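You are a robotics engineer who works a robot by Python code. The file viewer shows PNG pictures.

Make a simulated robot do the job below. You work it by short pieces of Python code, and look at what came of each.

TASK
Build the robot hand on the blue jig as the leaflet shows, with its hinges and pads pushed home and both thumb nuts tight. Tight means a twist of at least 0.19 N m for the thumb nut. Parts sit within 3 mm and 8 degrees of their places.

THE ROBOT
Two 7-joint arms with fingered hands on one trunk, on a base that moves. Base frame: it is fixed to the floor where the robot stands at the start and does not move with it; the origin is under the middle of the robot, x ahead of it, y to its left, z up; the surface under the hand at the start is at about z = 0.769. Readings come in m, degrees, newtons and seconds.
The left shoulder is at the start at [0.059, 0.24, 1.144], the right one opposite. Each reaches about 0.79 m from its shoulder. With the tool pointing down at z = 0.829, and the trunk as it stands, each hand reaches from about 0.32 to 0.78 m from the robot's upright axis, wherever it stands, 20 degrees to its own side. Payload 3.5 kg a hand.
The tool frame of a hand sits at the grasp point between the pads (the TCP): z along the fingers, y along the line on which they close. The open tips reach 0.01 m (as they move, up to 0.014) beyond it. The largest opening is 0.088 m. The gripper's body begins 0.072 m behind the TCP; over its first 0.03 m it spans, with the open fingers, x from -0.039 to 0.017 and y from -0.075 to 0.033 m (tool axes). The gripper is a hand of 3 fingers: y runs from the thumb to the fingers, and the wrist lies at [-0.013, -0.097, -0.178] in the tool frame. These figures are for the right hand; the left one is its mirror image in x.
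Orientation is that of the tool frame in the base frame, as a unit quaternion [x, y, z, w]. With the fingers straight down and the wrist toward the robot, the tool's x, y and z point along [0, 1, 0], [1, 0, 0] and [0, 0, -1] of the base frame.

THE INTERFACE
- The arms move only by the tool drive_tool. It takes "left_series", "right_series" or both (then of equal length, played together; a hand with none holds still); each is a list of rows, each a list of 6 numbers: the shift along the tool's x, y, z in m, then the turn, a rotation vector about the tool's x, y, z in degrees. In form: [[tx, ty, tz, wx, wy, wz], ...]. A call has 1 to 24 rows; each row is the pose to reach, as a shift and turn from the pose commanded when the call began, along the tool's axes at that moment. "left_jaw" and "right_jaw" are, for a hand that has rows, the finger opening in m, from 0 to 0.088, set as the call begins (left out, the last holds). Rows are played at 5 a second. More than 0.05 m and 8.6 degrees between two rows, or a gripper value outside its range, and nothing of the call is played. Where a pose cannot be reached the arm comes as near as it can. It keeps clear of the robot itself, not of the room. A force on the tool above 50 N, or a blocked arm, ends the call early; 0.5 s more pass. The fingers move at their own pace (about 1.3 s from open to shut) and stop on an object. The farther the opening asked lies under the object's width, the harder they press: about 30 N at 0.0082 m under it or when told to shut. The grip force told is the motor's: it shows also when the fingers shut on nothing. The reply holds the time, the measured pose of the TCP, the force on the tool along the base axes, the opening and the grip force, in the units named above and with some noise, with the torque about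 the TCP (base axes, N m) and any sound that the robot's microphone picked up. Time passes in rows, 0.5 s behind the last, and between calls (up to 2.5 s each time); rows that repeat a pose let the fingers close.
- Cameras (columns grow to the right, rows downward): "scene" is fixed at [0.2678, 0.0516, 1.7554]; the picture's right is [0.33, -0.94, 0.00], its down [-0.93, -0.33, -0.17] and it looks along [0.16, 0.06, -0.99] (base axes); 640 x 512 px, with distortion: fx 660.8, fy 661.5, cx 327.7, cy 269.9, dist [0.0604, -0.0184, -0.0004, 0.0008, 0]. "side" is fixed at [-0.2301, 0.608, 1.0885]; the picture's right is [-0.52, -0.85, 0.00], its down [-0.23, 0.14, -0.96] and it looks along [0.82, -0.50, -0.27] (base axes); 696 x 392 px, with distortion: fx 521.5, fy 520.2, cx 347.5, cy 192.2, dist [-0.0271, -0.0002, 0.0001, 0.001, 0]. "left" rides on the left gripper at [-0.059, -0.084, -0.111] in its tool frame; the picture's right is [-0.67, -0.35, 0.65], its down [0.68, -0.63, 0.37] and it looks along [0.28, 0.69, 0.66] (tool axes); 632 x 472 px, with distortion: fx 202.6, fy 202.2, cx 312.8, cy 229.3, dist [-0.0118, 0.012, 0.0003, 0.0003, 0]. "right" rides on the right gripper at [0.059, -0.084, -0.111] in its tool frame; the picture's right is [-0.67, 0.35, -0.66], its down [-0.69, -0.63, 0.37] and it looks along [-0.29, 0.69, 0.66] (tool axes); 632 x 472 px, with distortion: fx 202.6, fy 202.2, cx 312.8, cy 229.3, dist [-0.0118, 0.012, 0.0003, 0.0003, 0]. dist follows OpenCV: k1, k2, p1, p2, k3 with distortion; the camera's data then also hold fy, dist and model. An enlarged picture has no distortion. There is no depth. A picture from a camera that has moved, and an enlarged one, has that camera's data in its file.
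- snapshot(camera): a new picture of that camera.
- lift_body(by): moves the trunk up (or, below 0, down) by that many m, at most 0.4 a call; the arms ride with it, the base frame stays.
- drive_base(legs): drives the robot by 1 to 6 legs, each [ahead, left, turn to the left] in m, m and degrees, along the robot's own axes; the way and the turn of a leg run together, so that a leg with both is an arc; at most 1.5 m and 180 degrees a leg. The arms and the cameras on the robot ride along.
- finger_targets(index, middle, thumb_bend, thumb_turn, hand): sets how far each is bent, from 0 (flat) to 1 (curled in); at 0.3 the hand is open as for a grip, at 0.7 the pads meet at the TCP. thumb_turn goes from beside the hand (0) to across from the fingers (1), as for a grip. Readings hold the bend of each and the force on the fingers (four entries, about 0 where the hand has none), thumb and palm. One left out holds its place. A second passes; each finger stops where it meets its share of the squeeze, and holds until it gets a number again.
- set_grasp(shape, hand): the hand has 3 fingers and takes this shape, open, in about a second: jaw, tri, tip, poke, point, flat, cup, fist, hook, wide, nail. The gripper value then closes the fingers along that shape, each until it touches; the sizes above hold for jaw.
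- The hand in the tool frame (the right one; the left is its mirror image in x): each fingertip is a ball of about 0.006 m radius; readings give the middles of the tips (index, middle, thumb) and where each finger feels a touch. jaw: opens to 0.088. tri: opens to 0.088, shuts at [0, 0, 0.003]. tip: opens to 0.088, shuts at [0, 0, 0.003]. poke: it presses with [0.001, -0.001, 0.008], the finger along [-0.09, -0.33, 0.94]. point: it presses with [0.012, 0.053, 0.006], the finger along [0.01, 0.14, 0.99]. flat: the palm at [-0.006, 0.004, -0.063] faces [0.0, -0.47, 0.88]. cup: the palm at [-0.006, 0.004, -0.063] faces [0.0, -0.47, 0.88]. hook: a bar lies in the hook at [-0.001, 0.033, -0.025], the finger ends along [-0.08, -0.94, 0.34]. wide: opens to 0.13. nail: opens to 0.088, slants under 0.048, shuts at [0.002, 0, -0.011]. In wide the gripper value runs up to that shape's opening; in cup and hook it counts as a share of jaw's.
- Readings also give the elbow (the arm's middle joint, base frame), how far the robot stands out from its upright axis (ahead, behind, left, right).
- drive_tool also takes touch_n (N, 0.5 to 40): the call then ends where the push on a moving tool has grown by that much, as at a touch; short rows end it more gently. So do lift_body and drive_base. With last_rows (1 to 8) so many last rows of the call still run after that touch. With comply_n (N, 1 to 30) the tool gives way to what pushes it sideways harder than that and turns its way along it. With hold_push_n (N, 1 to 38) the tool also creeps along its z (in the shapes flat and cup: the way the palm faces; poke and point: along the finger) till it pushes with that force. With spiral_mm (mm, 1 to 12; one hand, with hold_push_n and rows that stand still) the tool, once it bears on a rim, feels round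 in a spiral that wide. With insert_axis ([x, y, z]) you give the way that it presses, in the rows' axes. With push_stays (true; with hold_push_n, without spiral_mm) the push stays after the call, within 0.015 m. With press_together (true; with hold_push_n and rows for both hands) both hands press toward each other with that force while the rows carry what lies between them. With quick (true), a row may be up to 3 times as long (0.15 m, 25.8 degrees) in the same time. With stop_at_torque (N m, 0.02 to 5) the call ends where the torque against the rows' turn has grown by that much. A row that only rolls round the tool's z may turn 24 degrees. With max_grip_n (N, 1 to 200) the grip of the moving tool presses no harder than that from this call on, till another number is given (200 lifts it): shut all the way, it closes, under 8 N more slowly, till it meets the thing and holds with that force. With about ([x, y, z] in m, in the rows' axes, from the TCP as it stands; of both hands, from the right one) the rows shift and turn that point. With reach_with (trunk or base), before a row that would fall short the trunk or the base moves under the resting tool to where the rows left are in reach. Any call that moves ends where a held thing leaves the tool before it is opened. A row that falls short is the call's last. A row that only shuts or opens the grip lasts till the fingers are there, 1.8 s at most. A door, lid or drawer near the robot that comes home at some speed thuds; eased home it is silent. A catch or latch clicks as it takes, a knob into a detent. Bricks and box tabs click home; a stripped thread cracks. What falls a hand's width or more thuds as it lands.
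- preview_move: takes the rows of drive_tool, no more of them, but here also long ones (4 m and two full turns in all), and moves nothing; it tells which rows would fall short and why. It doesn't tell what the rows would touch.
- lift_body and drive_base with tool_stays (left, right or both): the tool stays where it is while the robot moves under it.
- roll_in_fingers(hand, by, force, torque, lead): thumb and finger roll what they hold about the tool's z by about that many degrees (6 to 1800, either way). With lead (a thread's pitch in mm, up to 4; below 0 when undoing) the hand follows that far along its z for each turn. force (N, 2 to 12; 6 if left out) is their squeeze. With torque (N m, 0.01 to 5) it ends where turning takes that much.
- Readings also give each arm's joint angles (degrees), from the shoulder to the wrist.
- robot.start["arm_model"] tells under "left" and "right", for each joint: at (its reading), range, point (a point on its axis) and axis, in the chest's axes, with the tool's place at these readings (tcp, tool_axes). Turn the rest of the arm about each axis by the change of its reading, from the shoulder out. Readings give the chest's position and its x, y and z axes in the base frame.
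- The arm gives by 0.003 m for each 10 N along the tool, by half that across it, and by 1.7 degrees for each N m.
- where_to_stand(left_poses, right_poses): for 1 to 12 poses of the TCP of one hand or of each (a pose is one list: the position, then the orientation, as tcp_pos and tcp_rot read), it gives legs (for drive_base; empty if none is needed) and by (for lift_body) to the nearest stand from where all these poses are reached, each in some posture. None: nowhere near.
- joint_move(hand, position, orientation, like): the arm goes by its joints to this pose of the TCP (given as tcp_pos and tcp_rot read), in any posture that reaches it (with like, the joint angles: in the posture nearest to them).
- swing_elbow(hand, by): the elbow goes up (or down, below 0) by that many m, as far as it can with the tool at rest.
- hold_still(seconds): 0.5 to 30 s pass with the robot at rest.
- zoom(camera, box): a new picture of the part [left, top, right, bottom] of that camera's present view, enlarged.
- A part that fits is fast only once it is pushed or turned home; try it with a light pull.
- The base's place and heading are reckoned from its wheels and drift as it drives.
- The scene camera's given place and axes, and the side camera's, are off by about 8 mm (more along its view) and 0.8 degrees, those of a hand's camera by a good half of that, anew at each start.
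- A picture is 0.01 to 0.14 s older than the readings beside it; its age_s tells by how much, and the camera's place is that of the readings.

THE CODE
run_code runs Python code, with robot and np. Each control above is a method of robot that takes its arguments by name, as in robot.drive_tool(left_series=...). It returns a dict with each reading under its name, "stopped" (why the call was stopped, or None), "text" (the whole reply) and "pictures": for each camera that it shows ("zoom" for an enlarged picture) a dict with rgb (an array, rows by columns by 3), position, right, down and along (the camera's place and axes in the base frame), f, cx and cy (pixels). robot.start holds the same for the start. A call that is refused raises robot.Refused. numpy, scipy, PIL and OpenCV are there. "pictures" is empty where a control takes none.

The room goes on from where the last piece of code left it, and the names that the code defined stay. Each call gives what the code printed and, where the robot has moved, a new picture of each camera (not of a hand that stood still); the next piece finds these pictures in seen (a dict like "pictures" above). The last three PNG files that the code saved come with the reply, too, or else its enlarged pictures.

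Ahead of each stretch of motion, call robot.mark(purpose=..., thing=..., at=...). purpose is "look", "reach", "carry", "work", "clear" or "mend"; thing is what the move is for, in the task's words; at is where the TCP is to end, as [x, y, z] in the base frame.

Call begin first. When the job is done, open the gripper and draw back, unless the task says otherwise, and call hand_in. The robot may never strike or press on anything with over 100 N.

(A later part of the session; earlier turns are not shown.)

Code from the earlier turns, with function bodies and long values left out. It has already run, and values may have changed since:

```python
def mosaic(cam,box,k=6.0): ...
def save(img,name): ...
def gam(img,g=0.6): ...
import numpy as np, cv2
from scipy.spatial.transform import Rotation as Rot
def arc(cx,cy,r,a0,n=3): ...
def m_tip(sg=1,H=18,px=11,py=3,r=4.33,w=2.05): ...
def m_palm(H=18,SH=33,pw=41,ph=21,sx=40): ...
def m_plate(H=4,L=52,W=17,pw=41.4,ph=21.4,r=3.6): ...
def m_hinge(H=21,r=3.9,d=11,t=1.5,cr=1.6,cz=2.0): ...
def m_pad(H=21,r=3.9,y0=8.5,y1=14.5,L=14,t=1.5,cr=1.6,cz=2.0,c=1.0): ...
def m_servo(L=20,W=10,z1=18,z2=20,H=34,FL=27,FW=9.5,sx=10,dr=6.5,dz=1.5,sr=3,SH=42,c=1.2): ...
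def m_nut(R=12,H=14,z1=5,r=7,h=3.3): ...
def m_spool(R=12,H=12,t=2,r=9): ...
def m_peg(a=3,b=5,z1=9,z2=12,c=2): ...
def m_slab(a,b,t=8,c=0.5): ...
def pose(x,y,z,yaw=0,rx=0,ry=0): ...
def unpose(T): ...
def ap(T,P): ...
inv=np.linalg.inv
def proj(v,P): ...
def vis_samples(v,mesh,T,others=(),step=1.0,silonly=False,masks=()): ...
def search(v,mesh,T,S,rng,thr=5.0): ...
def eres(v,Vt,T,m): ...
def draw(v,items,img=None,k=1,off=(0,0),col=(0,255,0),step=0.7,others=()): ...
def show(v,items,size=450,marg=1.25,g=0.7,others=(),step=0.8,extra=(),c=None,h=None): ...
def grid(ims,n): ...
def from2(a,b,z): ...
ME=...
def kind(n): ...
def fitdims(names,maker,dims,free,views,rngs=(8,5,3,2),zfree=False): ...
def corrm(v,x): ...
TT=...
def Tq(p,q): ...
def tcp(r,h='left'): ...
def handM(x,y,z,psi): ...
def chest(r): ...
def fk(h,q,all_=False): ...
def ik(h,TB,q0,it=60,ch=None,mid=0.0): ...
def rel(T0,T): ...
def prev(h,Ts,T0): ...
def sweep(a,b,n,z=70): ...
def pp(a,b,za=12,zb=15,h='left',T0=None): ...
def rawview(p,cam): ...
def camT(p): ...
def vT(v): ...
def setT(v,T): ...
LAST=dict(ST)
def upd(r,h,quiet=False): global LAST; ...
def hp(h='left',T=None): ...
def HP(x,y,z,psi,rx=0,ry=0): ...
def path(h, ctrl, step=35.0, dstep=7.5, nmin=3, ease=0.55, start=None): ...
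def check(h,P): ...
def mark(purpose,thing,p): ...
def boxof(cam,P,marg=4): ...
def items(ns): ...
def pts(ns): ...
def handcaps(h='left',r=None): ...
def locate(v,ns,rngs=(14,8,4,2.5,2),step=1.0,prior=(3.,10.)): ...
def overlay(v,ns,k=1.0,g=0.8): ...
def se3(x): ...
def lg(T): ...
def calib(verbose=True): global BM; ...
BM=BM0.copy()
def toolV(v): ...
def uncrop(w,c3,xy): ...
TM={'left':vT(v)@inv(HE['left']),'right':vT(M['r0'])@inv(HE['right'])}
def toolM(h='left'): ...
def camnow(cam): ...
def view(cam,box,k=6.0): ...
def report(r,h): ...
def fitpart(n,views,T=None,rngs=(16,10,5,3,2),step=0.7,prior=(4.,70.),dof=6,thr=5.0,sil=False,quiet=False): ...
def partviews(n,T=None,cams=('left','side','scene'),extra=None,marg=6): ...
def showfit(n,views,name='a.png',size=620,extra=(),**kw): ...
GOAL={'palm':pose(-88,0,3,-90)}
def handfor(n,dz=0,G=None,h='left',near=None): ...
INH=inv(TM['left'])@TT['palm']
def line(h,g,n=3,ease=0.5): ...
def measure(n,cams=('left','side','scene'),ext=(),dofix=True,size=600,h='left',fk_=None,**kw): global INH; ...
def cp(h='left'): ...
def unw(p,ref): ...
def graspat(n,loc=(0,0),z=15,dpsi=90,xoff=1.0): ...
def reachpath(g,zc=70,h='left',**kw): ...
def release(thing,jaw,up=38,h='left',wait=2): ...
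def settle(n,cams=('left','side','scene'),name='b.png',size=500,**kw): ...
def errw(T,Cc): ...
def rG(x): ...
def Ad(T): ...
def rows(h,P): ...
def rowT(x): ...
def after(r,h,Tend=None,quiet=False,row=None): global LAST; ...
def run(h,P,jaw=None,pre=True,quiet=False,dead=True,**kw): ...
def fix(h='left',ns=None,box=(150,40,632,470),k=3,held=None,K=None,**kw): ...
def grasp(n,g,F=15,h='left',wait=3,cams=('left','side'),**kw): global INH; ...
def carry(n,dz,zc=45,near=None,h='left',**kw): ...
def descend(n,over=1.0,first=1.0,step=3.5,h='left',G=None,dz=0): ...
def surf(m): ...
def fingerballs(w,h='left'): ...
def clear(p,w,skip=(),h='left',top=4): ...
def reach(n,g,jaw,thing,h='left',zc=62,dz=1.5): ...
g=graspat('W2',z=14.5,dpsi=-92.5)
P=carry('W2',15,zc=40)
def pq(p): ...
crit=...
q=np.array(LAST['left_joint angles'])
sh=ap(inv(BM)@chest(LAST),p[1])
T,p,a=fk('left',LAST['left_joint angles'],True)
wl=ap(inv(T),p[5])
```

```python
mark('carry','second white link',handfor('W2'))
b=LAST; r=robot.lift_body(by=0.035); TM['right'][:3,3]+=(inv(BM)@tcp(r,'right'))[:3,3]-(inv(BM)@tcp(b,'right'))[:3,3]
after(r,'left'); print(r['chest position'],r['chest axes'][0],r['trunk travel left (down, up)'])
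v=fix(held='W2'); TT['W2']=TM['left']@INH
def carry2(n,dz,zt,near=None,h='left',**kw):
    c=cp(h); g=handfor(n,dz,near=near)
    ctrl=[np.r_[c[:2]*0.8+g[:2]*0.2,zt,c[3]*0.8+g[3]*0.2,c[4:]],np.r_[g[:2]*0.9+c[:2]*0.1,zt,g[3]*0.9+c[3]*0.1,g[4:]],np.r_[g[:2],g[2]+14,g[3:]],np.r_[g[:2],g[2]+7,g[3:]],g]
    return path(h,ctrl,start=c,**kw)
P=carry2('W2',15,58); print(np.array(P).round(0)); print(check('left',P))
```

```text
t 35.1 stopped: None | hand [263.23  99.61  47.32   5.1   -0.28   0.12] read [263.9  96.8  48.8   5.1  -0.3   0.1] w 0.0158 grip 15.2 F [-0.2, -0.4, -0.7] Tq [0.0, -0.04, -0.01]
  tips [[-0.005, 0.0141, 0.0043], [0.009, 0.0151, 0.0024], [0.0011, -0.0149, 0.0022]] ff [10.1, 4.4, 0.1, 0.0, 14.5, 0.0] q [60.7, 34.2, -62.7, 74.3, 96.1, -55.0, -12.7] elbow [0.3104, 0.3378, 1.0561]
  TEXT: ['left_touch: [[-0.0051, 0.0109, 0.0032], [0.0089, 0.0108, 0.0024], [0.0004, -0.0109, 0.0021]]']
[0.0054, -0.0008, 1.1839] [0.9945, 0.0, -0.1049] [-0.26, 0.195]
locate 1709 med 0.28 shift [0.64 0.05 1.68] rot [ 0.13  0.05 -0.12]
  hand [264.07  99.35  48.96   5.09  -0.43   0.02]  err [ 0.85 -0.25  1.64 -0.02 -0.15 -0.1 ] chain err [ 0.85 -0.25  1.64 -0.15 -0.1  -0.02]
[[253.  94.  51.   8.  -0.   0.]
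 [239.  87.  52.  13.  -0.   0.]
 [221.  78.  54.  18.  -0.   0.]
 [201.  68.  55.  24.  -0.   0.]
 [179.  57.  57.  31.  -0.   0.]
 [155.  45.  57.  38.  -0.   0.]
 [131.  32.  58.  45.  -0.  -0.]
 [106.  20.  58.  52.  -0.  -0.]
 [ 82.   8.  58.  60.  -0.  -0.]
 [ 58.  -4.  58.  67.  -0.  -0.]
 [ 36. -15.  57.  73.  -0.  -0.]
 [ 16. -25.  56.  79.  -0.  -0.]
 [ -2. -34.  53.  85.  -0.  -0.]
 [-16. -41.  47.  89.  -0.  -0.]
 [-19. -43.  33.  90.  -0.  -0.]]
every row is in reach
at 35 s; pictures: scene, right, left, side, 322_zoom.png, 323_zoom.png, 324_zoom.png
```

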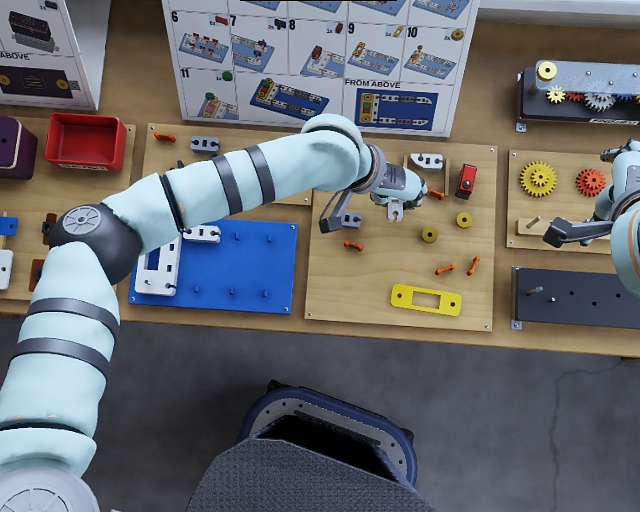

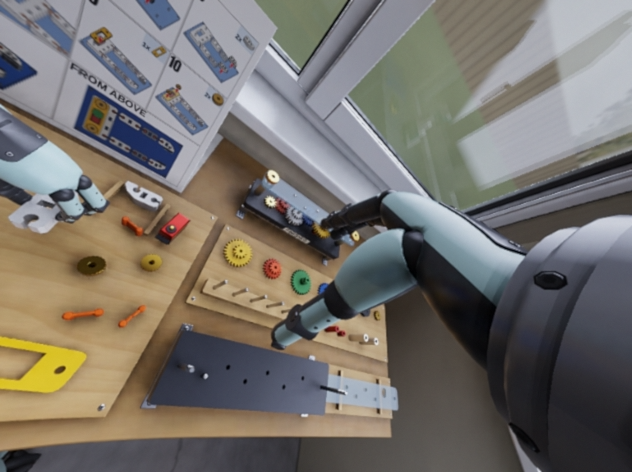

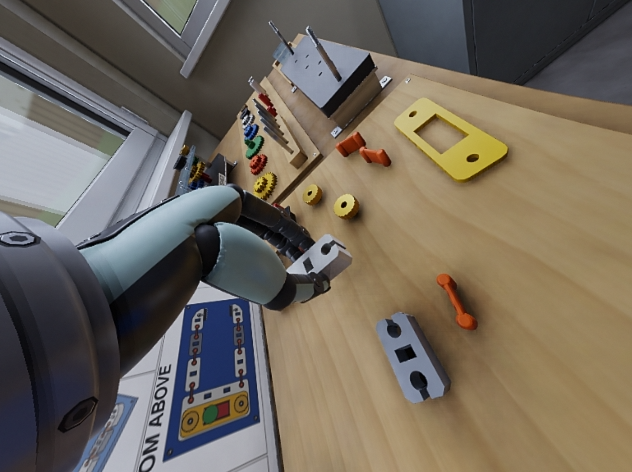

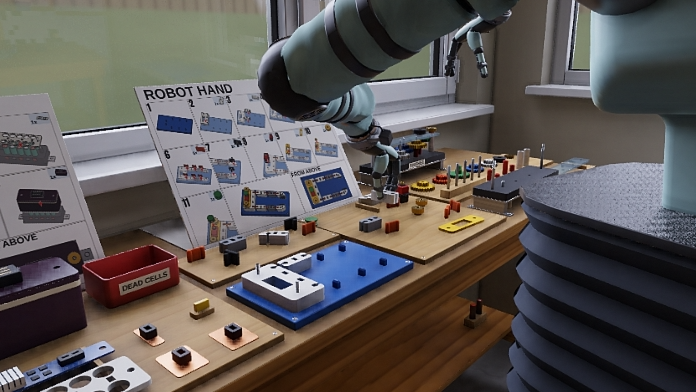

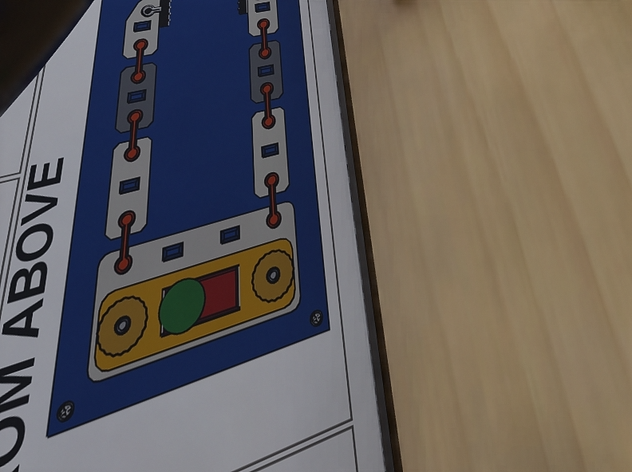

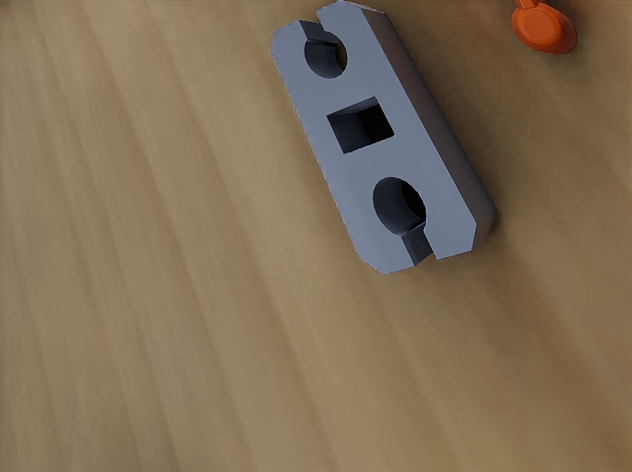

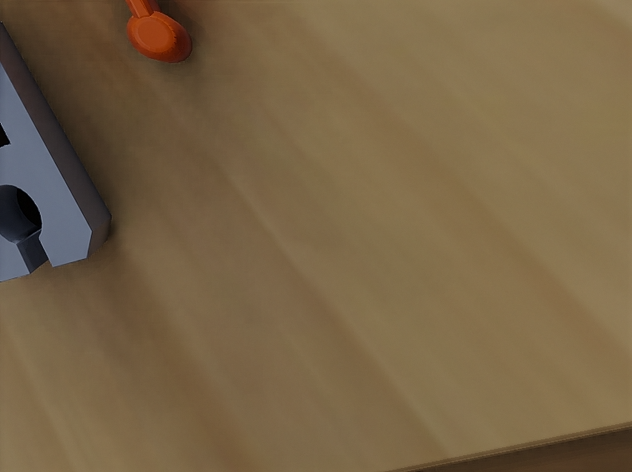

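```python
def offs(n): 
    e=unpose(TT[n])-unpose(GOAL[n]); e[3]=(e[3]+180)%360-180; return e
def put(n,thing,P,ext,tol=3.0,over=0.8,touch=6,size=400):
    mark('carry',thing,handfor(n)); run('left',P)
    measure(n,ext=ext,size=size); e=offs(n); print('  offset',e.round(2))
    if np.linalg.norm(e[:2])>tol or abs(e[3])>4 or np.linalg.norm(e[4:])>5: print('NOT LOWERED'); return False
    run('left',descend(n,over=over),touch_n=touch)
    measure(n,ext=ext,size=size); e=offs(n); print('  offset',e.round(2)); return e[2]<0.6
P=carry2('W2',16,58)
ok=put('W2','second white link',P,['peg3']); print(ok)
```

```text
t 39.3 stopped: None | hand [-18.85 -42.67  34.24  89.63  -0.13  -0.04] read [-18.4 -43.   34.2  89.5   0.2   0.1] w 0.0159 grip 14.9 F [0.7, 0.5, -0.3] Tq [-0.01, 0.0, 0.0]
  tips [[-0.005, 0.0141, 0.0043], [0.009, 0.0151, 0.0024], [0.0007, -0.0151, 0.002]] ff [9.9, 4.8, 0.0, 0.1, 14.7, 0.0] q [8.9, 66.6, -45.6, 136.6, 32.6, -91.6, 112.9] elbow [0.0835, 0.5089, 1.0434]
  TEXT: ["left joints allow a turn about the tool's z of: [60.0, -80.0]", 'left_touch: [[-0.0047, 0.0102, 0.0041], [0.0087, 0.0106, 0.0029], [-0.0005, -0.0108, 0.0028]]']
locate 2152 med 0.21 shift [ 0.86 -0.34 -0.97] rot [ 0.37 -0.3   0.18]
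  hand [-17.97 -41.98  34.06  89.38   0.27   0.14]  err [ 0.88  0.69 -0.18 -0.25  0.4   0.19] chain err [ 0.88  0.69 -0.18  0.4   0.19 -0.25]
fit W2 [ -19.71  -41.28   18.92 -179.88   -1.19    2.23] n [309, 373, 315] med [0.31, 0.21, 0.26] sd [0.02 0.02 0.02 1.6  1.21 0.99]
  in hand [  0.61   1.7  -15.15  90.74   2.08   1.48]
  offset [ 0.29  0.72 15.92  0.12 -1.19  2.23]
t 41.0 stopped: None | hand [-18.86 -43.02  17.38  89.26   1.46  -2.1 ] read [-19.1 -44.8  19.5  89.4   1.6  -2.2] w 0.0159 grip 15.1 F [-0.4, 1.1, 1.3] Tq [0.03, -0.01, 0.04]
  tips [[-0.005, 0.0141, 0.0043], [0.009, 0.0151, 0.0024], [0.0007, -0.0151, 0.002]] ff [10.0, 5.0, 0.0, 0.0, 15.4, 0.0] q [6.5, 66.1, -46.6, 134.1, 25.5, -85.2, 112.8] elbow [0.0716, 0.5044, 1.0394]
  TEXT: ["left joints allow a turn about the tool's z of: [70.0, -90.0]", 'left_touch: [[-0.0044, 0.0114, 0.0027], [0.0091, 0.0107, 0.0034], [-0.0002, -0.0113, 0.0011]]']
locate 1965 med 0.21 shift [ 1.   -0.03  0.72] rot [ 0.01 -0.22 -0.11]
  hand [-18.19 -42.85  18.43  89.41   1.64  -2.04]  err [0.67 0.17 1.05 0.15 0.19 0.06] chain err [1.05 0.07 1.04 0.29 0.11 0.07]
fit W2 [-20.04 -41.73   3.36 179.53   0.16   1.06] n [296, 314, 371] med [0.29, 0.37, 0.29] sd [0.02 0.03 0.03 1.73 1.21 1.2 ]
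  in hand [  0.66   2.39 -15.02  90.11   3.08   1.51]
  offset [-0.04  0.27  0.36 -0.47  0.16  1.06]
True
at 41 s; pictures: scene, left, side, a.png
```

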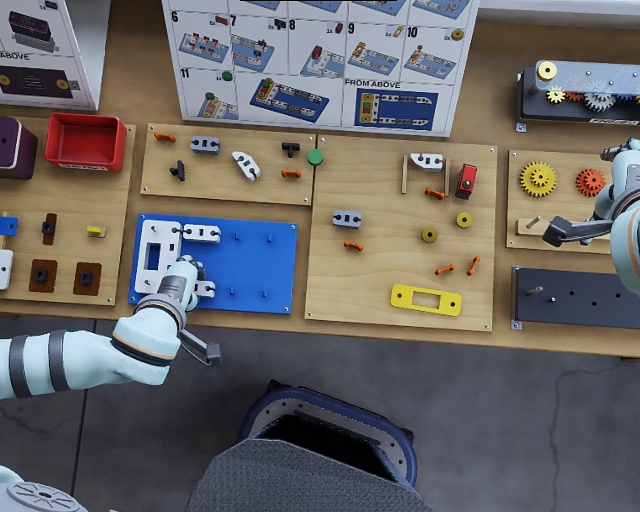

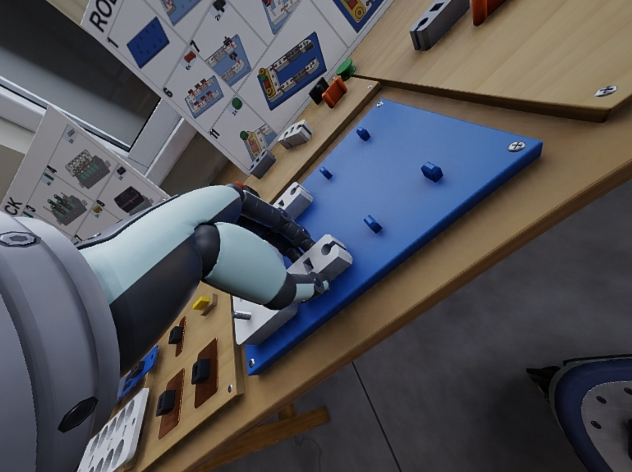

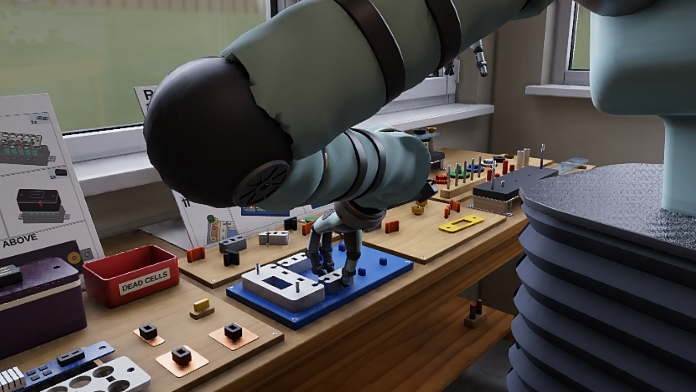

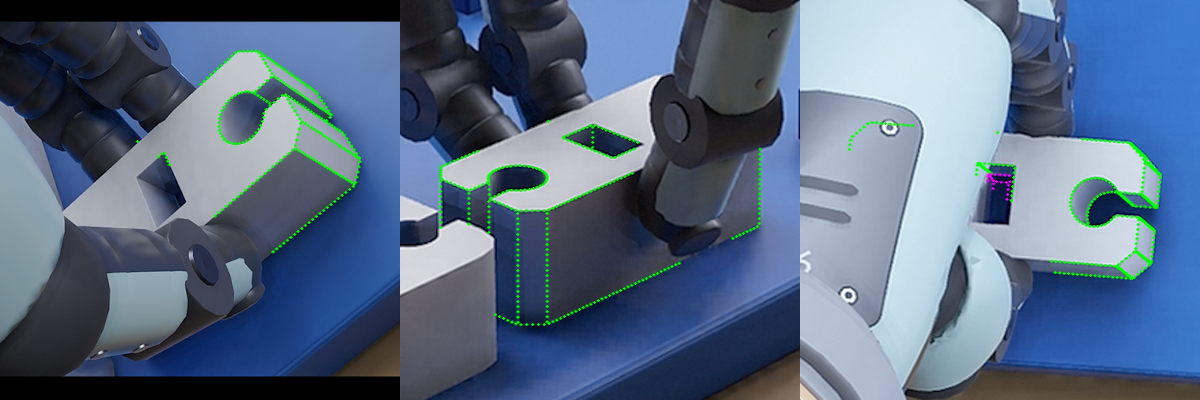

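```python
for z in (14.5,16):
    for w in (32,35):
        g=graspat('G1',z=z,dpsi=88.7); print(z,w,clear(g,w))
g=graspat('G2',z=14.5,dpsi=88.7); print(g,clear(g,35))
g=graspat('T1',z=14.5,dpsi=-91.3); print(g,clear(g,35))
g=graspat('T2',z=14.5,dpsi=268.7); print(g,clear(g,35))
save(np.zeros((8,8,3),np.uint8),'a.png')
```

```text
14.5 32 [(-0.1, 'H3'), (4.6, 'G1'), (60.7, 'Sp'), (66.5, 'rail1')]
14.5 35 [(-0.9, 'H3'), (6.1, 'G1'), (59.8, 'Sp'), (66.1, 'rail1')]
16 32 [(0.7, 'H3'), (4.6, 'G1'), (60.9, 'Sp'), (66.8, 'rail1')]
16 35 [(-0.3, 'H3'), (6.1, 'G1'), (60.0, 'Sp'), (66.4, 'rail1')]
[-27.5334 181.7806  14.5     87.6463   0.       0.    ] [(6.1, 'G2'), (22.8, 'P1'), (37.1, 'T1'), (37.9, 'H1')]
[ 39.3249 153.9588  14.5     36.7749   0.       0.    ] [(6.1, 'T1'), (18.4, 'P2'), (23.3, 'H2'), (34.4, 'G2')]
[315.5482 177.4944  14.5     90.6016   0.       0.    ] [(5.6, 'H4'), (6.1, 'T2'), (19.9, 'rail1'), (21.2, 'rail2')]
at 41 s; pictures: a.png
```

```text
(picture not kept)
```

```python
gG=graspat('G1',loc=(-6,1.2),z=16,dpsi=88.7); print(gG,clear(gG,32))
r=release('second white link',32,up=28)
g2=gG+[0,0,13,0,0,0]
mark('reach','grey link',gG); r=run('left',reachpath(g2,58))
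v=fix()
r=run('left',[np.r_[gG[:2],z,gG[3:]] for z in (26,21,17,16)])
v=fix(); print(clear(hp(),32))
vs=view('side',boxof('side',pts(['G1','H3']),18)); save(gam(cv2.resize(vs['rgb'],None,fx=1.3,fy=1.3,interpolation=cv2.INTER_CUBIC),0.6),'a.png')
```

```text
[192.3755  80.7475  16.      85.2175   0.       0.    ] [(3.7, 'G1'), (4.5, 'H3'), (56.3, 'Sp'), (61.8, 'H2')]
t 43.5 stopped: None | hand [-18.39 -42.9   46.12  89.36   1.59  -2.06] read [-19.  -44.   47.5  89.4   1.6  -2.2] w 0.0305 grip 0.0 F [-0.3, -0.3, 0.6] Tq [-0.01, -0.02, -0.02]
  tips [[-0.0045, 0.0218, 0.0039], [0.0097, 0.0224, 0.0026], [0.0013, -0.0235, 0.0035]] ff [0.0, 0.0, 0.0, 0.1, 0.0, 0.0] q [7.9, 69.4, -44.7, 138.7, 31.0, -88.8, 114.4] elbow [0.0797, 0.5158, 1.0583]
  TEXT: ["left joints allow a turn about the tool's z of: [60.0, -80.0]"]
t 46.9 stopped: None | hand [192.38  80.75  29.    85.22   0.     0.  ] read [190.2  79.3  29.9  85.4  -0.2  -0.1] w 0.0305 grip 0.0 F [-0.3, -0.1, -0.2] Tq [0.03, 0.02, 0.01]
  tips [[-0.0045, 0.0218, 0.0039], [0.0097, 0.0224, 0.0026], [0.0013, -0.0235, 0.0035]] ff [0.0, 0.1, 0.0, 0.0, 0.0, 0.1] q [41.7, 31.2, -52.7, 99.5, 42.3, -99.9, 104.5] elbow [0.2435, 0.3505, 0.9792]
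  TEXT: ["left joints allow a turn about the tool's z of: [180.0, -80.0]"]
locate 2135 med 0.28 shift [-0.55 -0.46  0.33] rot [ 0.03  0.01 -0.18]
  hand [191.94  80.29  29.27  85.31   0.05  -0.14]  err [-0.43 -0.46  0.27  0.1   0.05 -0.14] chain err [-0.43 -0.46  0.27  0.05 -0.14  0.1 ]
t 48.2 stopped: None | hand [192.38  80.75  16.    85.22   0.     0.  ] read [194.   79.2  17.9  85.4  -0.2  -0.1] w 0.0305 grip 0.1 F [-0.2, -0.3, 0.2] Tq [-0.02, 0.01, 0.03]
  tips [[-0.0045, 0.0218, 0.0039], [0.0097, 0.0224, 0.0026], [0.0013, -0.0235, 0.0035]] ff [0.1, 0.1, 0.0, 0.0, 0.1, 0.0] q [41.5, 30.3, -53.7, 97.4, 40.3, -97.5, 104.1] elbow [0.2465, 0.3429, 0.9736]
  TEXT: ["left joints allow a turn about the tool's z of: [170.0, -80.0]"]
locate 1907 med 0.28 shift [ 1.23 -0.04  1.69] rot [ 0.01 -0.   -0.16]
  hand [193.66  80.69  17.65  85.32   0.04  -0.11]  err [ 1.28 -0.06  1.65  0.1   0.04 -0.11] chain err [ 1.1  -0.29  1.72  0.06 -0.18  0.15]
[(3.7, 'G1'), (4.3, 'H3'), (57.3, 'Sp'), (63.0, 'H2')]
at 48 s; pictures: scene, left, side, a.png
```

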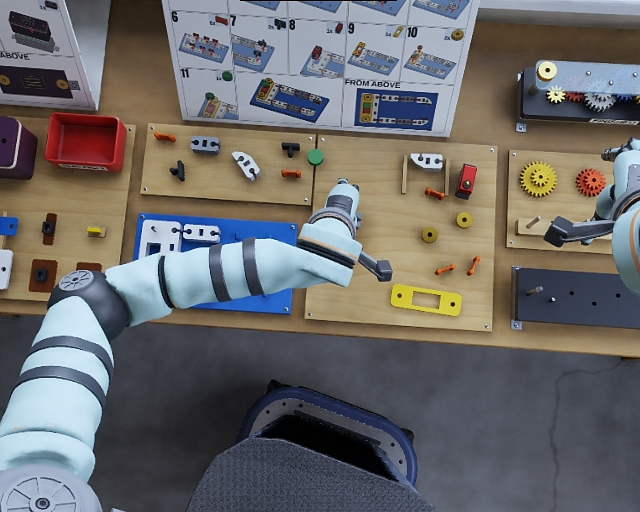

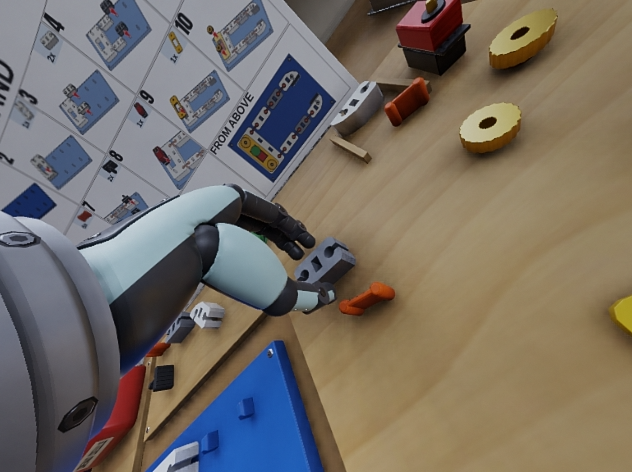

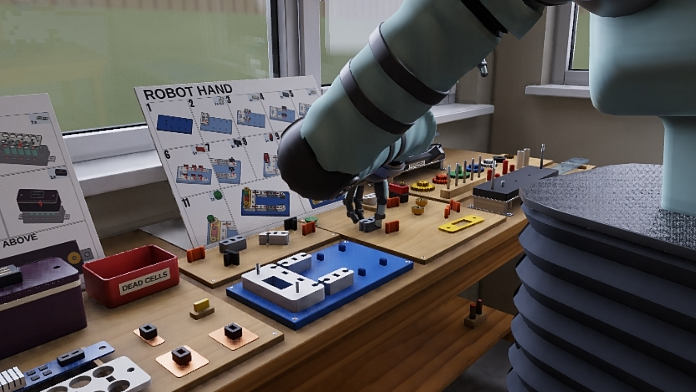

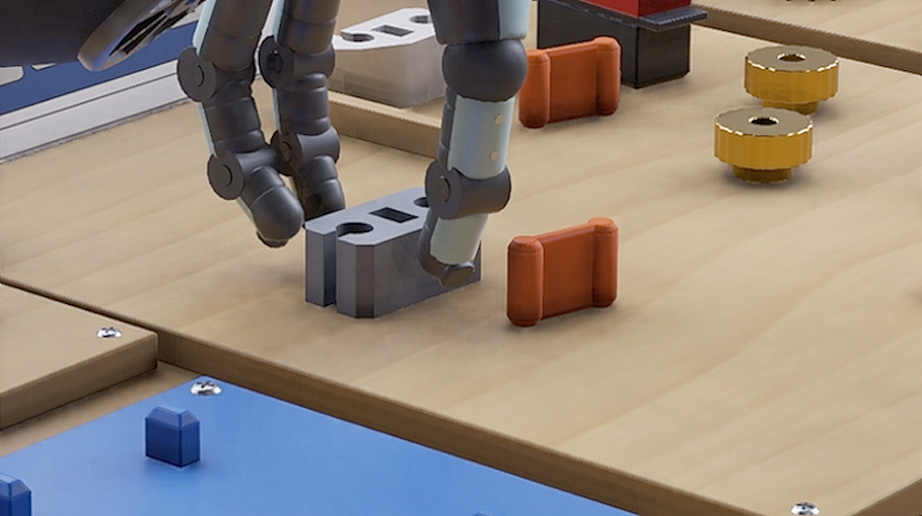

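```python
r=grasp('G1',graspat('G1',loc=(-4.5,0.5),z=15.5,dpsi=88.7))
ok=put('G1','grey link',carry('G1',15,zc=38),['peg5']); print(ok)
```

```text
t 49.2 stopped: None | hand [193.83  79.96  15.5   85.22   0.     0.  ] read [193.2  77.6  16.1  84.7  -0.1  -0.1] w 0.0159 grip 15.4 F [-0.3, 0.0, 0.9] Tq [0.02, 0.01, -0.01]
  tips [[-0.0054, 0.0143, 0.0043], [0.0097, 0.0141, 0.0037], [0.0, -0.0163, 0.0027]] ff [4.2, 1.7, 0.1, 0.1, 6.0, 0.0] q [41.9, 30.9, -54.6, 97.2, 40.5, -96.6, 104.1] elbow [0.2464, 0.3478, 0.9747]
  TEXT: ["left joints allow a turn about the tool's z of: [70.0, -80.0]", 'left_mean force: [-0.27, -0.09, 0.29]', 'left_touch: [[-0.0046, 0.0102, 0.0046], [0.01, 0.0096, 0.0029], [0.0004, -0.0123, 0.0034]]']
locate 1594 med 0.31 shift [-0.62 -0.06  0.27] rot [0.28 0.17 0.21]
  hand [193.94  80.27  15.72  84.83   0.01  -0.07]  err [ 0.1   0.32  0.22 -0.39  0.01 -0.07] chain err [ 0.6   0.08  1.03  0.04 -0.17 -0.29]
fit G1 [197.44  79.73  -0.    -5.12   0.1    0.19] n [336, 345] med [0.25, 0.18] sd [0.02 0.03 0.03 1.87 1.53 1.32]
  in hand [ -0.23  -3.52 -15.72 -89.95   0.26  -0.07]
t 51.7 stopped: None | hand [ 29.41 -41.74  33.71  89.95  -0.07  -0.26] read [ 29.2 -43.6  34.4  90.   -0.3  -0.5] w 0.0156 grip 15.2 F [0.0, -0.3, -0.3] Tq [0.01, -0.04, 0.02]
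  tips [[-0.005, 0.0133, 0.0038], [0.0085, 0.0145, 0.0037], [-0.0005, -0.0143, 0.0022]] ff [11.2, 4.1, 0.0, 0.0, 15.3, 0.0] q [14.4, 56.8, -48.5, 135.1, 36.3, -102.9, 115.8] elbow [0.1081, 0.4806, 1.0018]
  TEXT: ["left joints allow a turn about the tool's z of: [70.0, -70.0]", 'left_touch: [[-0.0049, 0.0102, 0.0041], [0.0092, 0.0119, 0.0034], [-0.0002, -0.011, 0.0026]]']
locate 1620 med 0.22 shift [-0.42 -0.13  0.36] rot [ 0.02  0.21 -0.08]
  hand [ 29.39 -42.05  33.72  89.91  -0.18  -0.45]  err [-0.02 -0.3   0.01 -0.03 -0.11 -0.19] chain err [-0.02 -0.3   0.01 -0.11 -0.19 -0.03]
fit G1 [ 33.23 -41.92  18.86  -0.44  -1.36   0.36] n [322, 372, 312] med [0.34, 0.27, 0.34] sd [0.02 0.02 0.03 1.64 1.44 1.27]
  in hand [  0.18  -3.72 -14.89 -90.35   0.81   1.18]
  offset [ 0.23  0.08 15.86 -0.44 -1.36  0.36]
t 53.2 stopped: None | hand [ 29.07 -42.51  17.03  90.35   1.19  -0.81] read [ 27.  -43.8  17.5  90.3   1.4  -0.8] w 0.0156 grip 15.3 F [-0.4, -0.4, 1.8] Tq [0.0, 0.0, 0.02]
  tips [[-0.005, 0.0136, 0.0049], [0.0085, 0.0145, 0.0037], [-0.0005, -0.0143, 0.0022]] ff [11.4, 4.2, 0.0, 0.0, 15.7, 0.0] q [13.1, 55.7, -50.5, 132.8, 30.1, -99.8, 115.9] elbow [0.1007, 0.4727, 0.9945]
  TEXT: ["left joints allow a turn about the tool's z of: [80.0, -80.0]", 'left_touch: [[-0.005, 0.0112, 0.0032], [0.0088, 0.0113, 0.0024], [0.0004, -0.0113, 0.0021]]']
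locate 1407 med 0.18 shift [ 0.36 -0.57  0.63] rot [ 0.21 -0.23  0.06]
  hand [ 29.34 -42.45  18.2   90.25   1.47  -0.69]  err [ 0.27  0.05  1.17 -0.09  0.28  0.12] chain err [ 0.27 -0.12  1.2   0.23  0.02 -0.11]
fit G1 [ 33.15 -41.77   3.3    0.     0.25   0.61] n [317, 247, 324] med [0.32, 0.34, 0.3] sd [0.02 0.03 0.03 1.87 1.47 1.57]
  in hand [  0.28  -3.63 -14.96 -90.26   1.31   1.22]
  offset [0.15 0.23 0.3  0.   0.25 0.61]
True
at 53 s; pictures: scene, left, side, b.png, a.png
```

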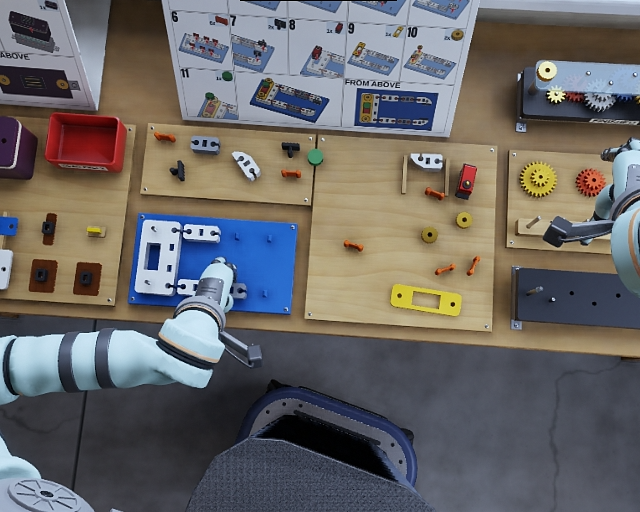

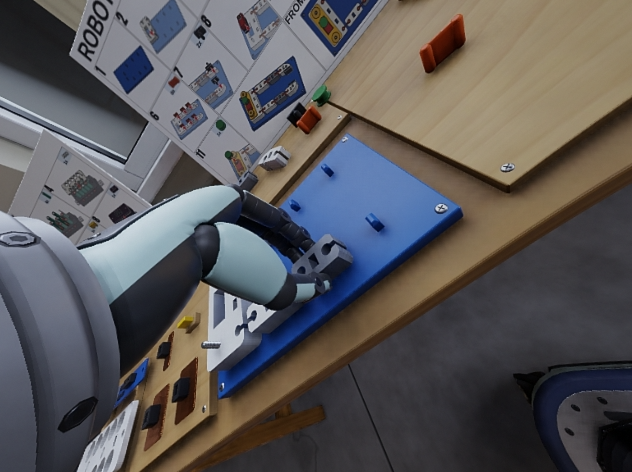

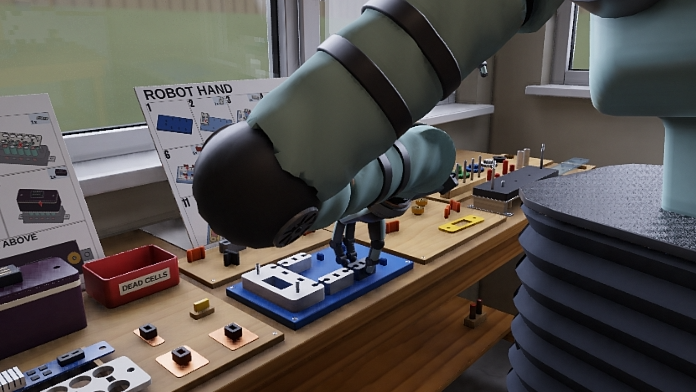

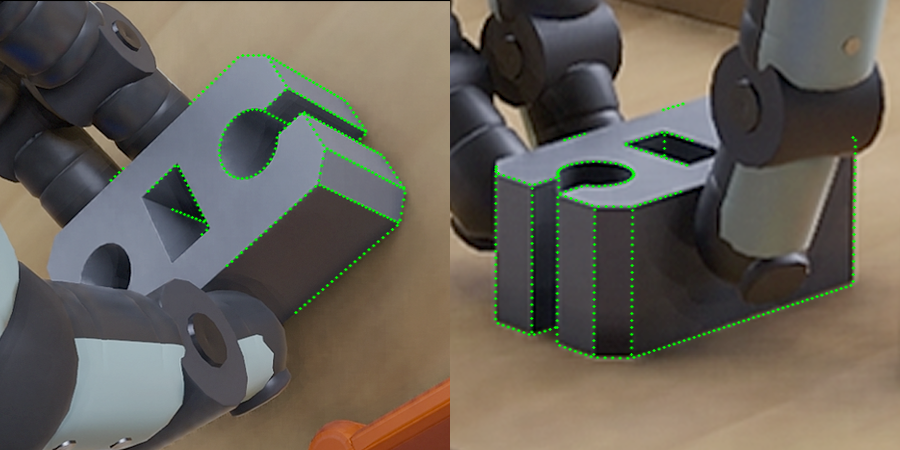

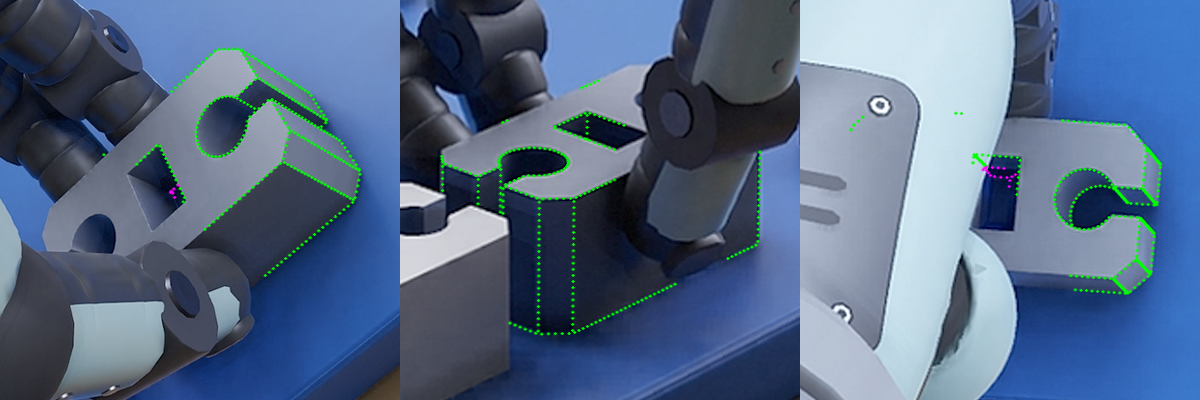

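```python
_hc=handcaps
def armcaps(h):
    T=TM[h]; s=1 if h=='left' else -1; w=ap(T,[13*s,-97,-178]); el=ap(inv(BM),np.array(LAST[h+'_elbow'])*1000); sh=ap(inv(BM)@chest(LAST),[44,239*s,2])
    return [(ap(T,[3*s,10,-85]),ap(T,[5*s,-30,-110]),27),(ap(T,[5*s,-40,-120]),w,42),(w,el,48),(el,sh,58),(ap(T,[-59*s,-90,-120]),ap(T,[-30*s,-80,-140]),22)]
def view(cam,box,k=6.0):
    v=mosaic(cam,box,k); T=vT(v); T[:3,3]*=1000; v['rep']=T
    setT(v,camnow(cam)); v['caps']=handcaps('left')
    if cam!='left': v['caps']=v['caps']+armcaps('left')
    return v
def refit(ns,z=3.0,cams=('side','scene'),name=None,size=300,dof=3,hv=None):
    P=pts(ns); vv=[view(c,boxof(c,P,5),6) for c in cams]+([hv] if hv is not None else []); ims=[]
    for n in ns:
        p=unpose(TT[n]); T0=pose(p[0],p[1],z if z is not None else p[2],p[3])
        TT[n]=fitpart(n,vv,T0,rngs=(7,4,3,2),dof=dof)
        if name: ims+=[show(w,items([n]),size,others=[(ME[kind(m)],TT[m]) for m in TT if m!=n]) for w in vv]
    if name: save(grid(ims,min(6,len(ims))),name)
    return vv
r=release('grey link',34,up=28)
g=graspat('G2',z=14.5,dpsi=89.3)
v=reach('G2',g,35,'second grey link',dz=1.0)
refit(['W1','W2','G1','palm'])
r=grasp('G2',g)
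ok=put('G2','second grey link',carry('G2',15,zc=36),['peg4'],over=1.5); print(ok)
```

```text
t 55.8 stopped: None | hand [ 29.26 -42.47  45.85  90.28   1.39  -0.72] read [ 28.4 -44.3  45.   90.3   1.4  -0.8] w 0.0323 grip 0.0 F [0.0, 0.3, -0.3] Tq [0.02, 0.0, -0.02]
  tips [[-0.0054, 0.0226, 0.0041], [0.0095, 0.023, 0.0033], [-0.0003, -0.0243, 0.0031]] ff [0.0, 0.0, 0.0, 0.0, 0.0, 0.0] q [13.9, 56.9, -47.9, 137.2, 35.8, -105.2, 117.1] elbow [0.1092, 0.4769, 1.0021]
  TEXT: ["left joints allow a turn about the tool's z of: [70.0, -70.0]"]
clearance [(6.1, 'G2'), (23.1, 'P1'), (36.9, 'T1'), (37.6, 'H1')]
t 59.1 stopped: None | hand [-27.53 181.79  15.5   88.25   0.     0.  ] read [-29.7 181.   16.5  88.3  -0.1  -0.1] w 0.0334 grip 0.0 F [-1.1, 1.0, 0.4] Tq [0.02, 0.0, -0.02]
  tips [[-0.0054, 0.0226, 0.0041], [0.0096, 0.0245, 0.003], [-0.0003, -0.0243, 0.0031]] ff [0.0, 0.1, 0.1, 0.0, 0.0, 0.1] q [33.8, 57.2, -43.6, 90.1, 47.4, -64.1, 76.9] elbow [0.188, 0.465, 1.0409]
  TEXT: ["left joints allow a turn about the tool's z of: [30.0, -110.0]"]
locate 1257 med 0.25 shift [-2.01  0.81  0.66] rot [ 0.09  0.08 -0.04]
  hand [-29.24 182.69  16.07  88.19   0.01  -0.11]  err [-1.71  0.9   0.57 -0.06  0.01 -0.11] chain err [-1.71  0.9   0.57  0.01 -0.11 -0.06]
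fit W1 [-19.81  41.82   3.    -0.01   0.     0.  ] n [478, 706] med [0.13, 0.12] sd [0.02 0.01 0.73]
fit W2 [-19.8  -41.87   3.   179.56   0.     0.  ] n [513, 746] med [0.13, 0.12] sd [0.02 0.01 0.63]
fit G1 [ 33.26 -41.9    3.    -0.04   0.     0.  ] n [468, 707] med [0.2, 0.15] sd [0.02 0.01 0.9 ]
fit palm [-87.91   0.37   3.   -90.43   0.     0.  ] n [1311, 1562] med [0.22, 0.16] sd [0.01 0.01 0.3 ]
t 60.2 stopped: None | hand [-27.53 181.79  14.5   88.25   0.     0.  ] read [-27.4 179.8  15.2  88.3  -0.1  -0.1] w 0.0164 grip 10.9 F [0.1, 0.3, 0.0] Tq [0.03, -0.01, -0.01]
  tips [[-0.0046, 0.0131, 0.0045], [0.0094, 0.0135, 0.0038], [0.0, -0.0196, 0.0034]] ff [0.3, 1.1, 0.0, 0.0, 1.3, 0.1] q [33.6, 57.0, -43.7, 90.3, 47.1, -64.3, 77.2] elbow [0.1923, 0.4637, 1.0372]
  TEXT: ["left joints allow a turn about the tool's z of: [30.0, -110.0]", 'left_mean force: [0.05, 0.02, -0.13]', 'left_touch: [-, [0.0092, 0.0074, 0.0037], [0.0001, -0.0139, 0.003]]']
locate 1038 med 0.29 shift [ 0.04 -0.53  0.78] rot [ 0.09  0.09 -0.05]
  hand [-27.18 181.34  15.17  88.19   0.01  -0.12]  err [ 0.35 -0.45  0.67 -0.06  0.01 -0.12] chain err [-0.6   0.05  0.99  0.02 -0.19 -0.1 ]
fit G2 [-28.87 179.98  -0.1   -3.77  -0.01   0.16] n [286, 316] med [0.24, 0.11] sd [0.02 0.03 0.03 2.2  1.4  1.58]
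  in hand [ -1.41   1.68 -15.28 -91.96   0.28   0.03]
t 62.2 stopped: None | hand [34.55 43.46 33.28 91.96  0.04 -0.28] read [35.6 39.  34.4 91.7  0.3 -0.2] w 0.0133 grip 15.2 F [0.8, 1.1, 0.5] Tq [-0.02, 0.04, 0.04]
  tips [[-0.008, 0.0112, 0.0043], [0.0101, 0.0142, 0.0033], [0.0001, -0.0162, 0.0035]] ff [12.1, 5.0, 0.1, 0.0, 16.5, 0.1] q [24.2, 55.1, -45.9, 121.7, 42.2, -95.9, 109.0] elbow [0.154, 0.4655, 1.0085]
  TEXT: ["left joints allow a turn about the tool's z of: [60.0, -80.0]", 'left_touch: [[-0.0086, 0.008, 0.0045], [0.009, 0.0105, 0.0033], [-0.0001, -0.0136, 0.0028]]']
locate 2490 med 0.21 shift [ 1.79 -2.8   0.68] rot [ 0.36 -0.02  0.11]
  hand [36.82 41.4  34.24 91.67  0.26 -0.32]  err [ 2.27 -2.06  0.96 -0.29  0.22 -0.04] chain err [ 2.27 -2.06  0.96  0.23 -0.04 -0.29]
fit G2 [35.6  40.19 19.29 -4.96 -1.04  1.65] n [282, 353, 109] med [0.28, 0.17, 0.2] sd [0.02 0.02 0.03 2.05 1.46 1.3 ]
  in hand [ -1.24   1.34 -14.94 -96.63   2.     1.25]
  offset [ 2.6  -1.81 16.29 -4.96 -1.04  1.65]
NOT LOWERED
False
at 62 s; pictures: scene, left, side, b.png, a.png
```

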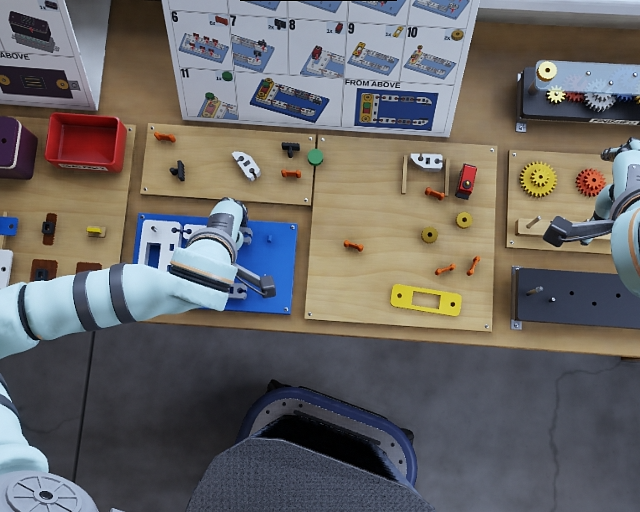

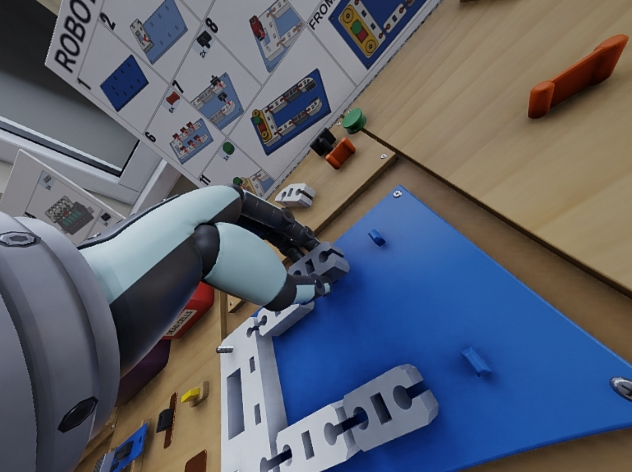

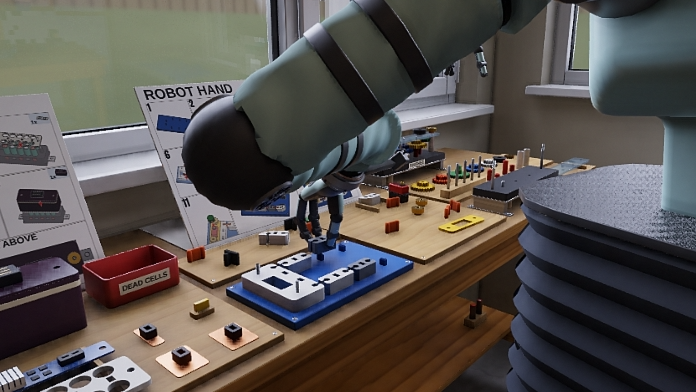

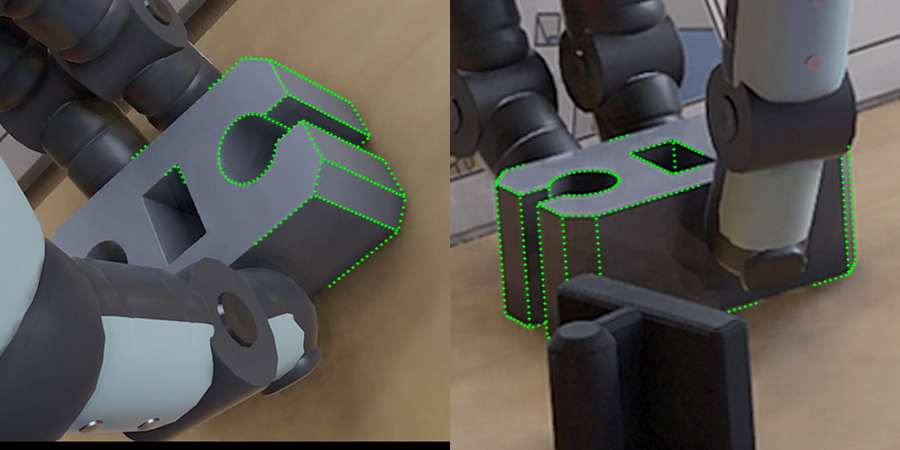

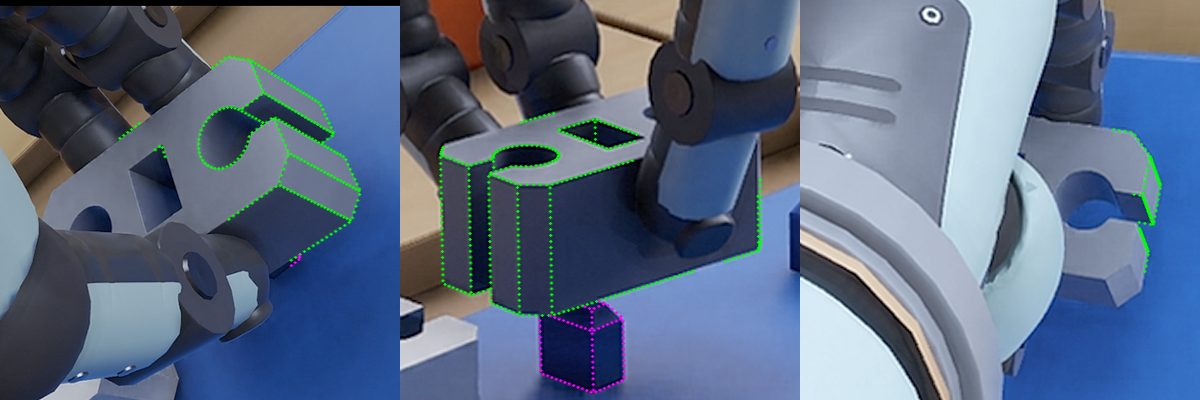

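```python
def line(h,g,n=3,ease=0.5):
    c=cp(h); g=np.array(list(g)+[0]*(6-len(g)),float); g[3]+=360*np.round((c[3]-g[3])/360)
    x=np.arange(1,n+1)/n; u=(1-ease)*x+ease*(3*x*x-2*x**3); return [c+(g-c)*t for t in u]
def align(n,dz,ext,size=400,N=3):
    run('left',line('left',handfor(n,dz),N)); measure(n,ext=ext,size=size); e=offs(n); print('  offset',e.round(2)); return e
def lower(n,ext,over=1.5,touch=6,size=400,**kw):
    run('left',descend(n,over=over,**kw),touch_n=touch); measure(n,ext=ext,size=size); e=offs(n); print('  offset',e.round(2)); return e
e=align('G2',13,['peg4'])
if np.linalg.norm(e[:2])<2 and abs(e[3])<2: e=lower('G2',['peg4'])
```

```text
t 63.3 stopped: None | hand [33.71 43.   31.   96.63  1.47 -1.84] read [32.3 43.  32.1 96.9  1.2 -1.7] w 0.0138 grip 15.2 F [0.6, 0.2, 0.0] Tq [0.02, 0.02, 0.01]
  tips [[-0.008, 0.0112, 0.0043], [0.0101, 0.0142, 0.0033], [-0.0011, -0.0172, 0.0036]] ff [12.6, 4.2, 0.0, 0.0, 16.6, 0.0] q [22.7, 53.3, -44.6, 120.9, 40.6, -98.4, 113.7] elbow [0.1481, 0.4615, 1.0004]
  TEXT: ["left joints allow a turn about the tool's z of: [70.0, -80.0]", 'left_touch: [[-0.0075, 0.0078, 0.0044], [0.009, 0.0095, 0.0028], [-0.001, -0.0137, 0.0032]]']
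locate 2302 med 0.19 shift [ 0.06  1.46 -1.47] rot [-0.03 -0.19  0.34]
  hand [33.26 44.58 29.92 96.49  1.44 -1.48]  err [-0.45  1.57 -1.08 -0.14 -0.03  0.36] chain err [ 0.87  0.38 -0.52  0.11  0.34 -0.31]
fit G2 [33.03 43.37 14.87  1.34 -0.13  0.33] n [272, 304, 154] med [0.25, 0.11, 0.17] sd [0.02 0.03 0.03 2.19 1.4  1.25]
  in hand [ -1.5    0.79 -15.   -95.16   1.98   1.36]
  offset [ 0.03  1.37 11.87  1.34 -0.13  0.33]
t 64.6 stopped: None | hand [33.16 43.17 16.55 95.16  1.53 -1.85] read [33.  42.  17.5 95.5  1.7 -2.2] w 0.0127 grip 14.6 F [-0.7, 0.1, 2.8] Tq [0.0, 0.01, -0.03]
  tips [[-0.0061, 0.0114, 0.0037], [0.0094, 0.0129, 0.0031], [-0.0011, -0.0172, 0.0036]] ff [13.2, 3.2, 0.1, 0.0, 16.2, 0.1] q [22.6, 54.0, -47.1, 119.2, 37.0, -93.1, 112.6] elbow [0.1468, 0.4656, 1.0027]
  TEXT: ["left joints allow a turn about the tool's z of: [70.0, -90.0]", 'left_touch: [[-0.0042, 0.0083, 0.0045], [0.0091, 0.0078, 0.0027], [-0.0019, -0.0143, 0.0029]]']
locate 2141 med 0.2 shift [0.08 0.47 2.81] rot [ 0.08 -0.07 -0.33]
  hand [33.35 43.82 19.43 95.35  1.74 -2.05]  err [ 0.19  0.65  2.88  0.19  0.22 -0.2 ] chain err [ 1.09  0.51  2.74  0.31 -0.01 -0.04]
fit G2 [32.89 42.2   4.5   3.79  0.45  0.39] n [269, 300, 201] med [0.21, 0.27, 0.25] sd [0.02 0.03 0.03 1.99 1.38 1.44]
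  in hand [ -1.97   1.18 -14.85 -91.58   2.55   1.06]
  offset [-0.11  0.2   1.5   3.79  0.45  0.39]
at 65 s; pictures: scene, left, side, a.png
```

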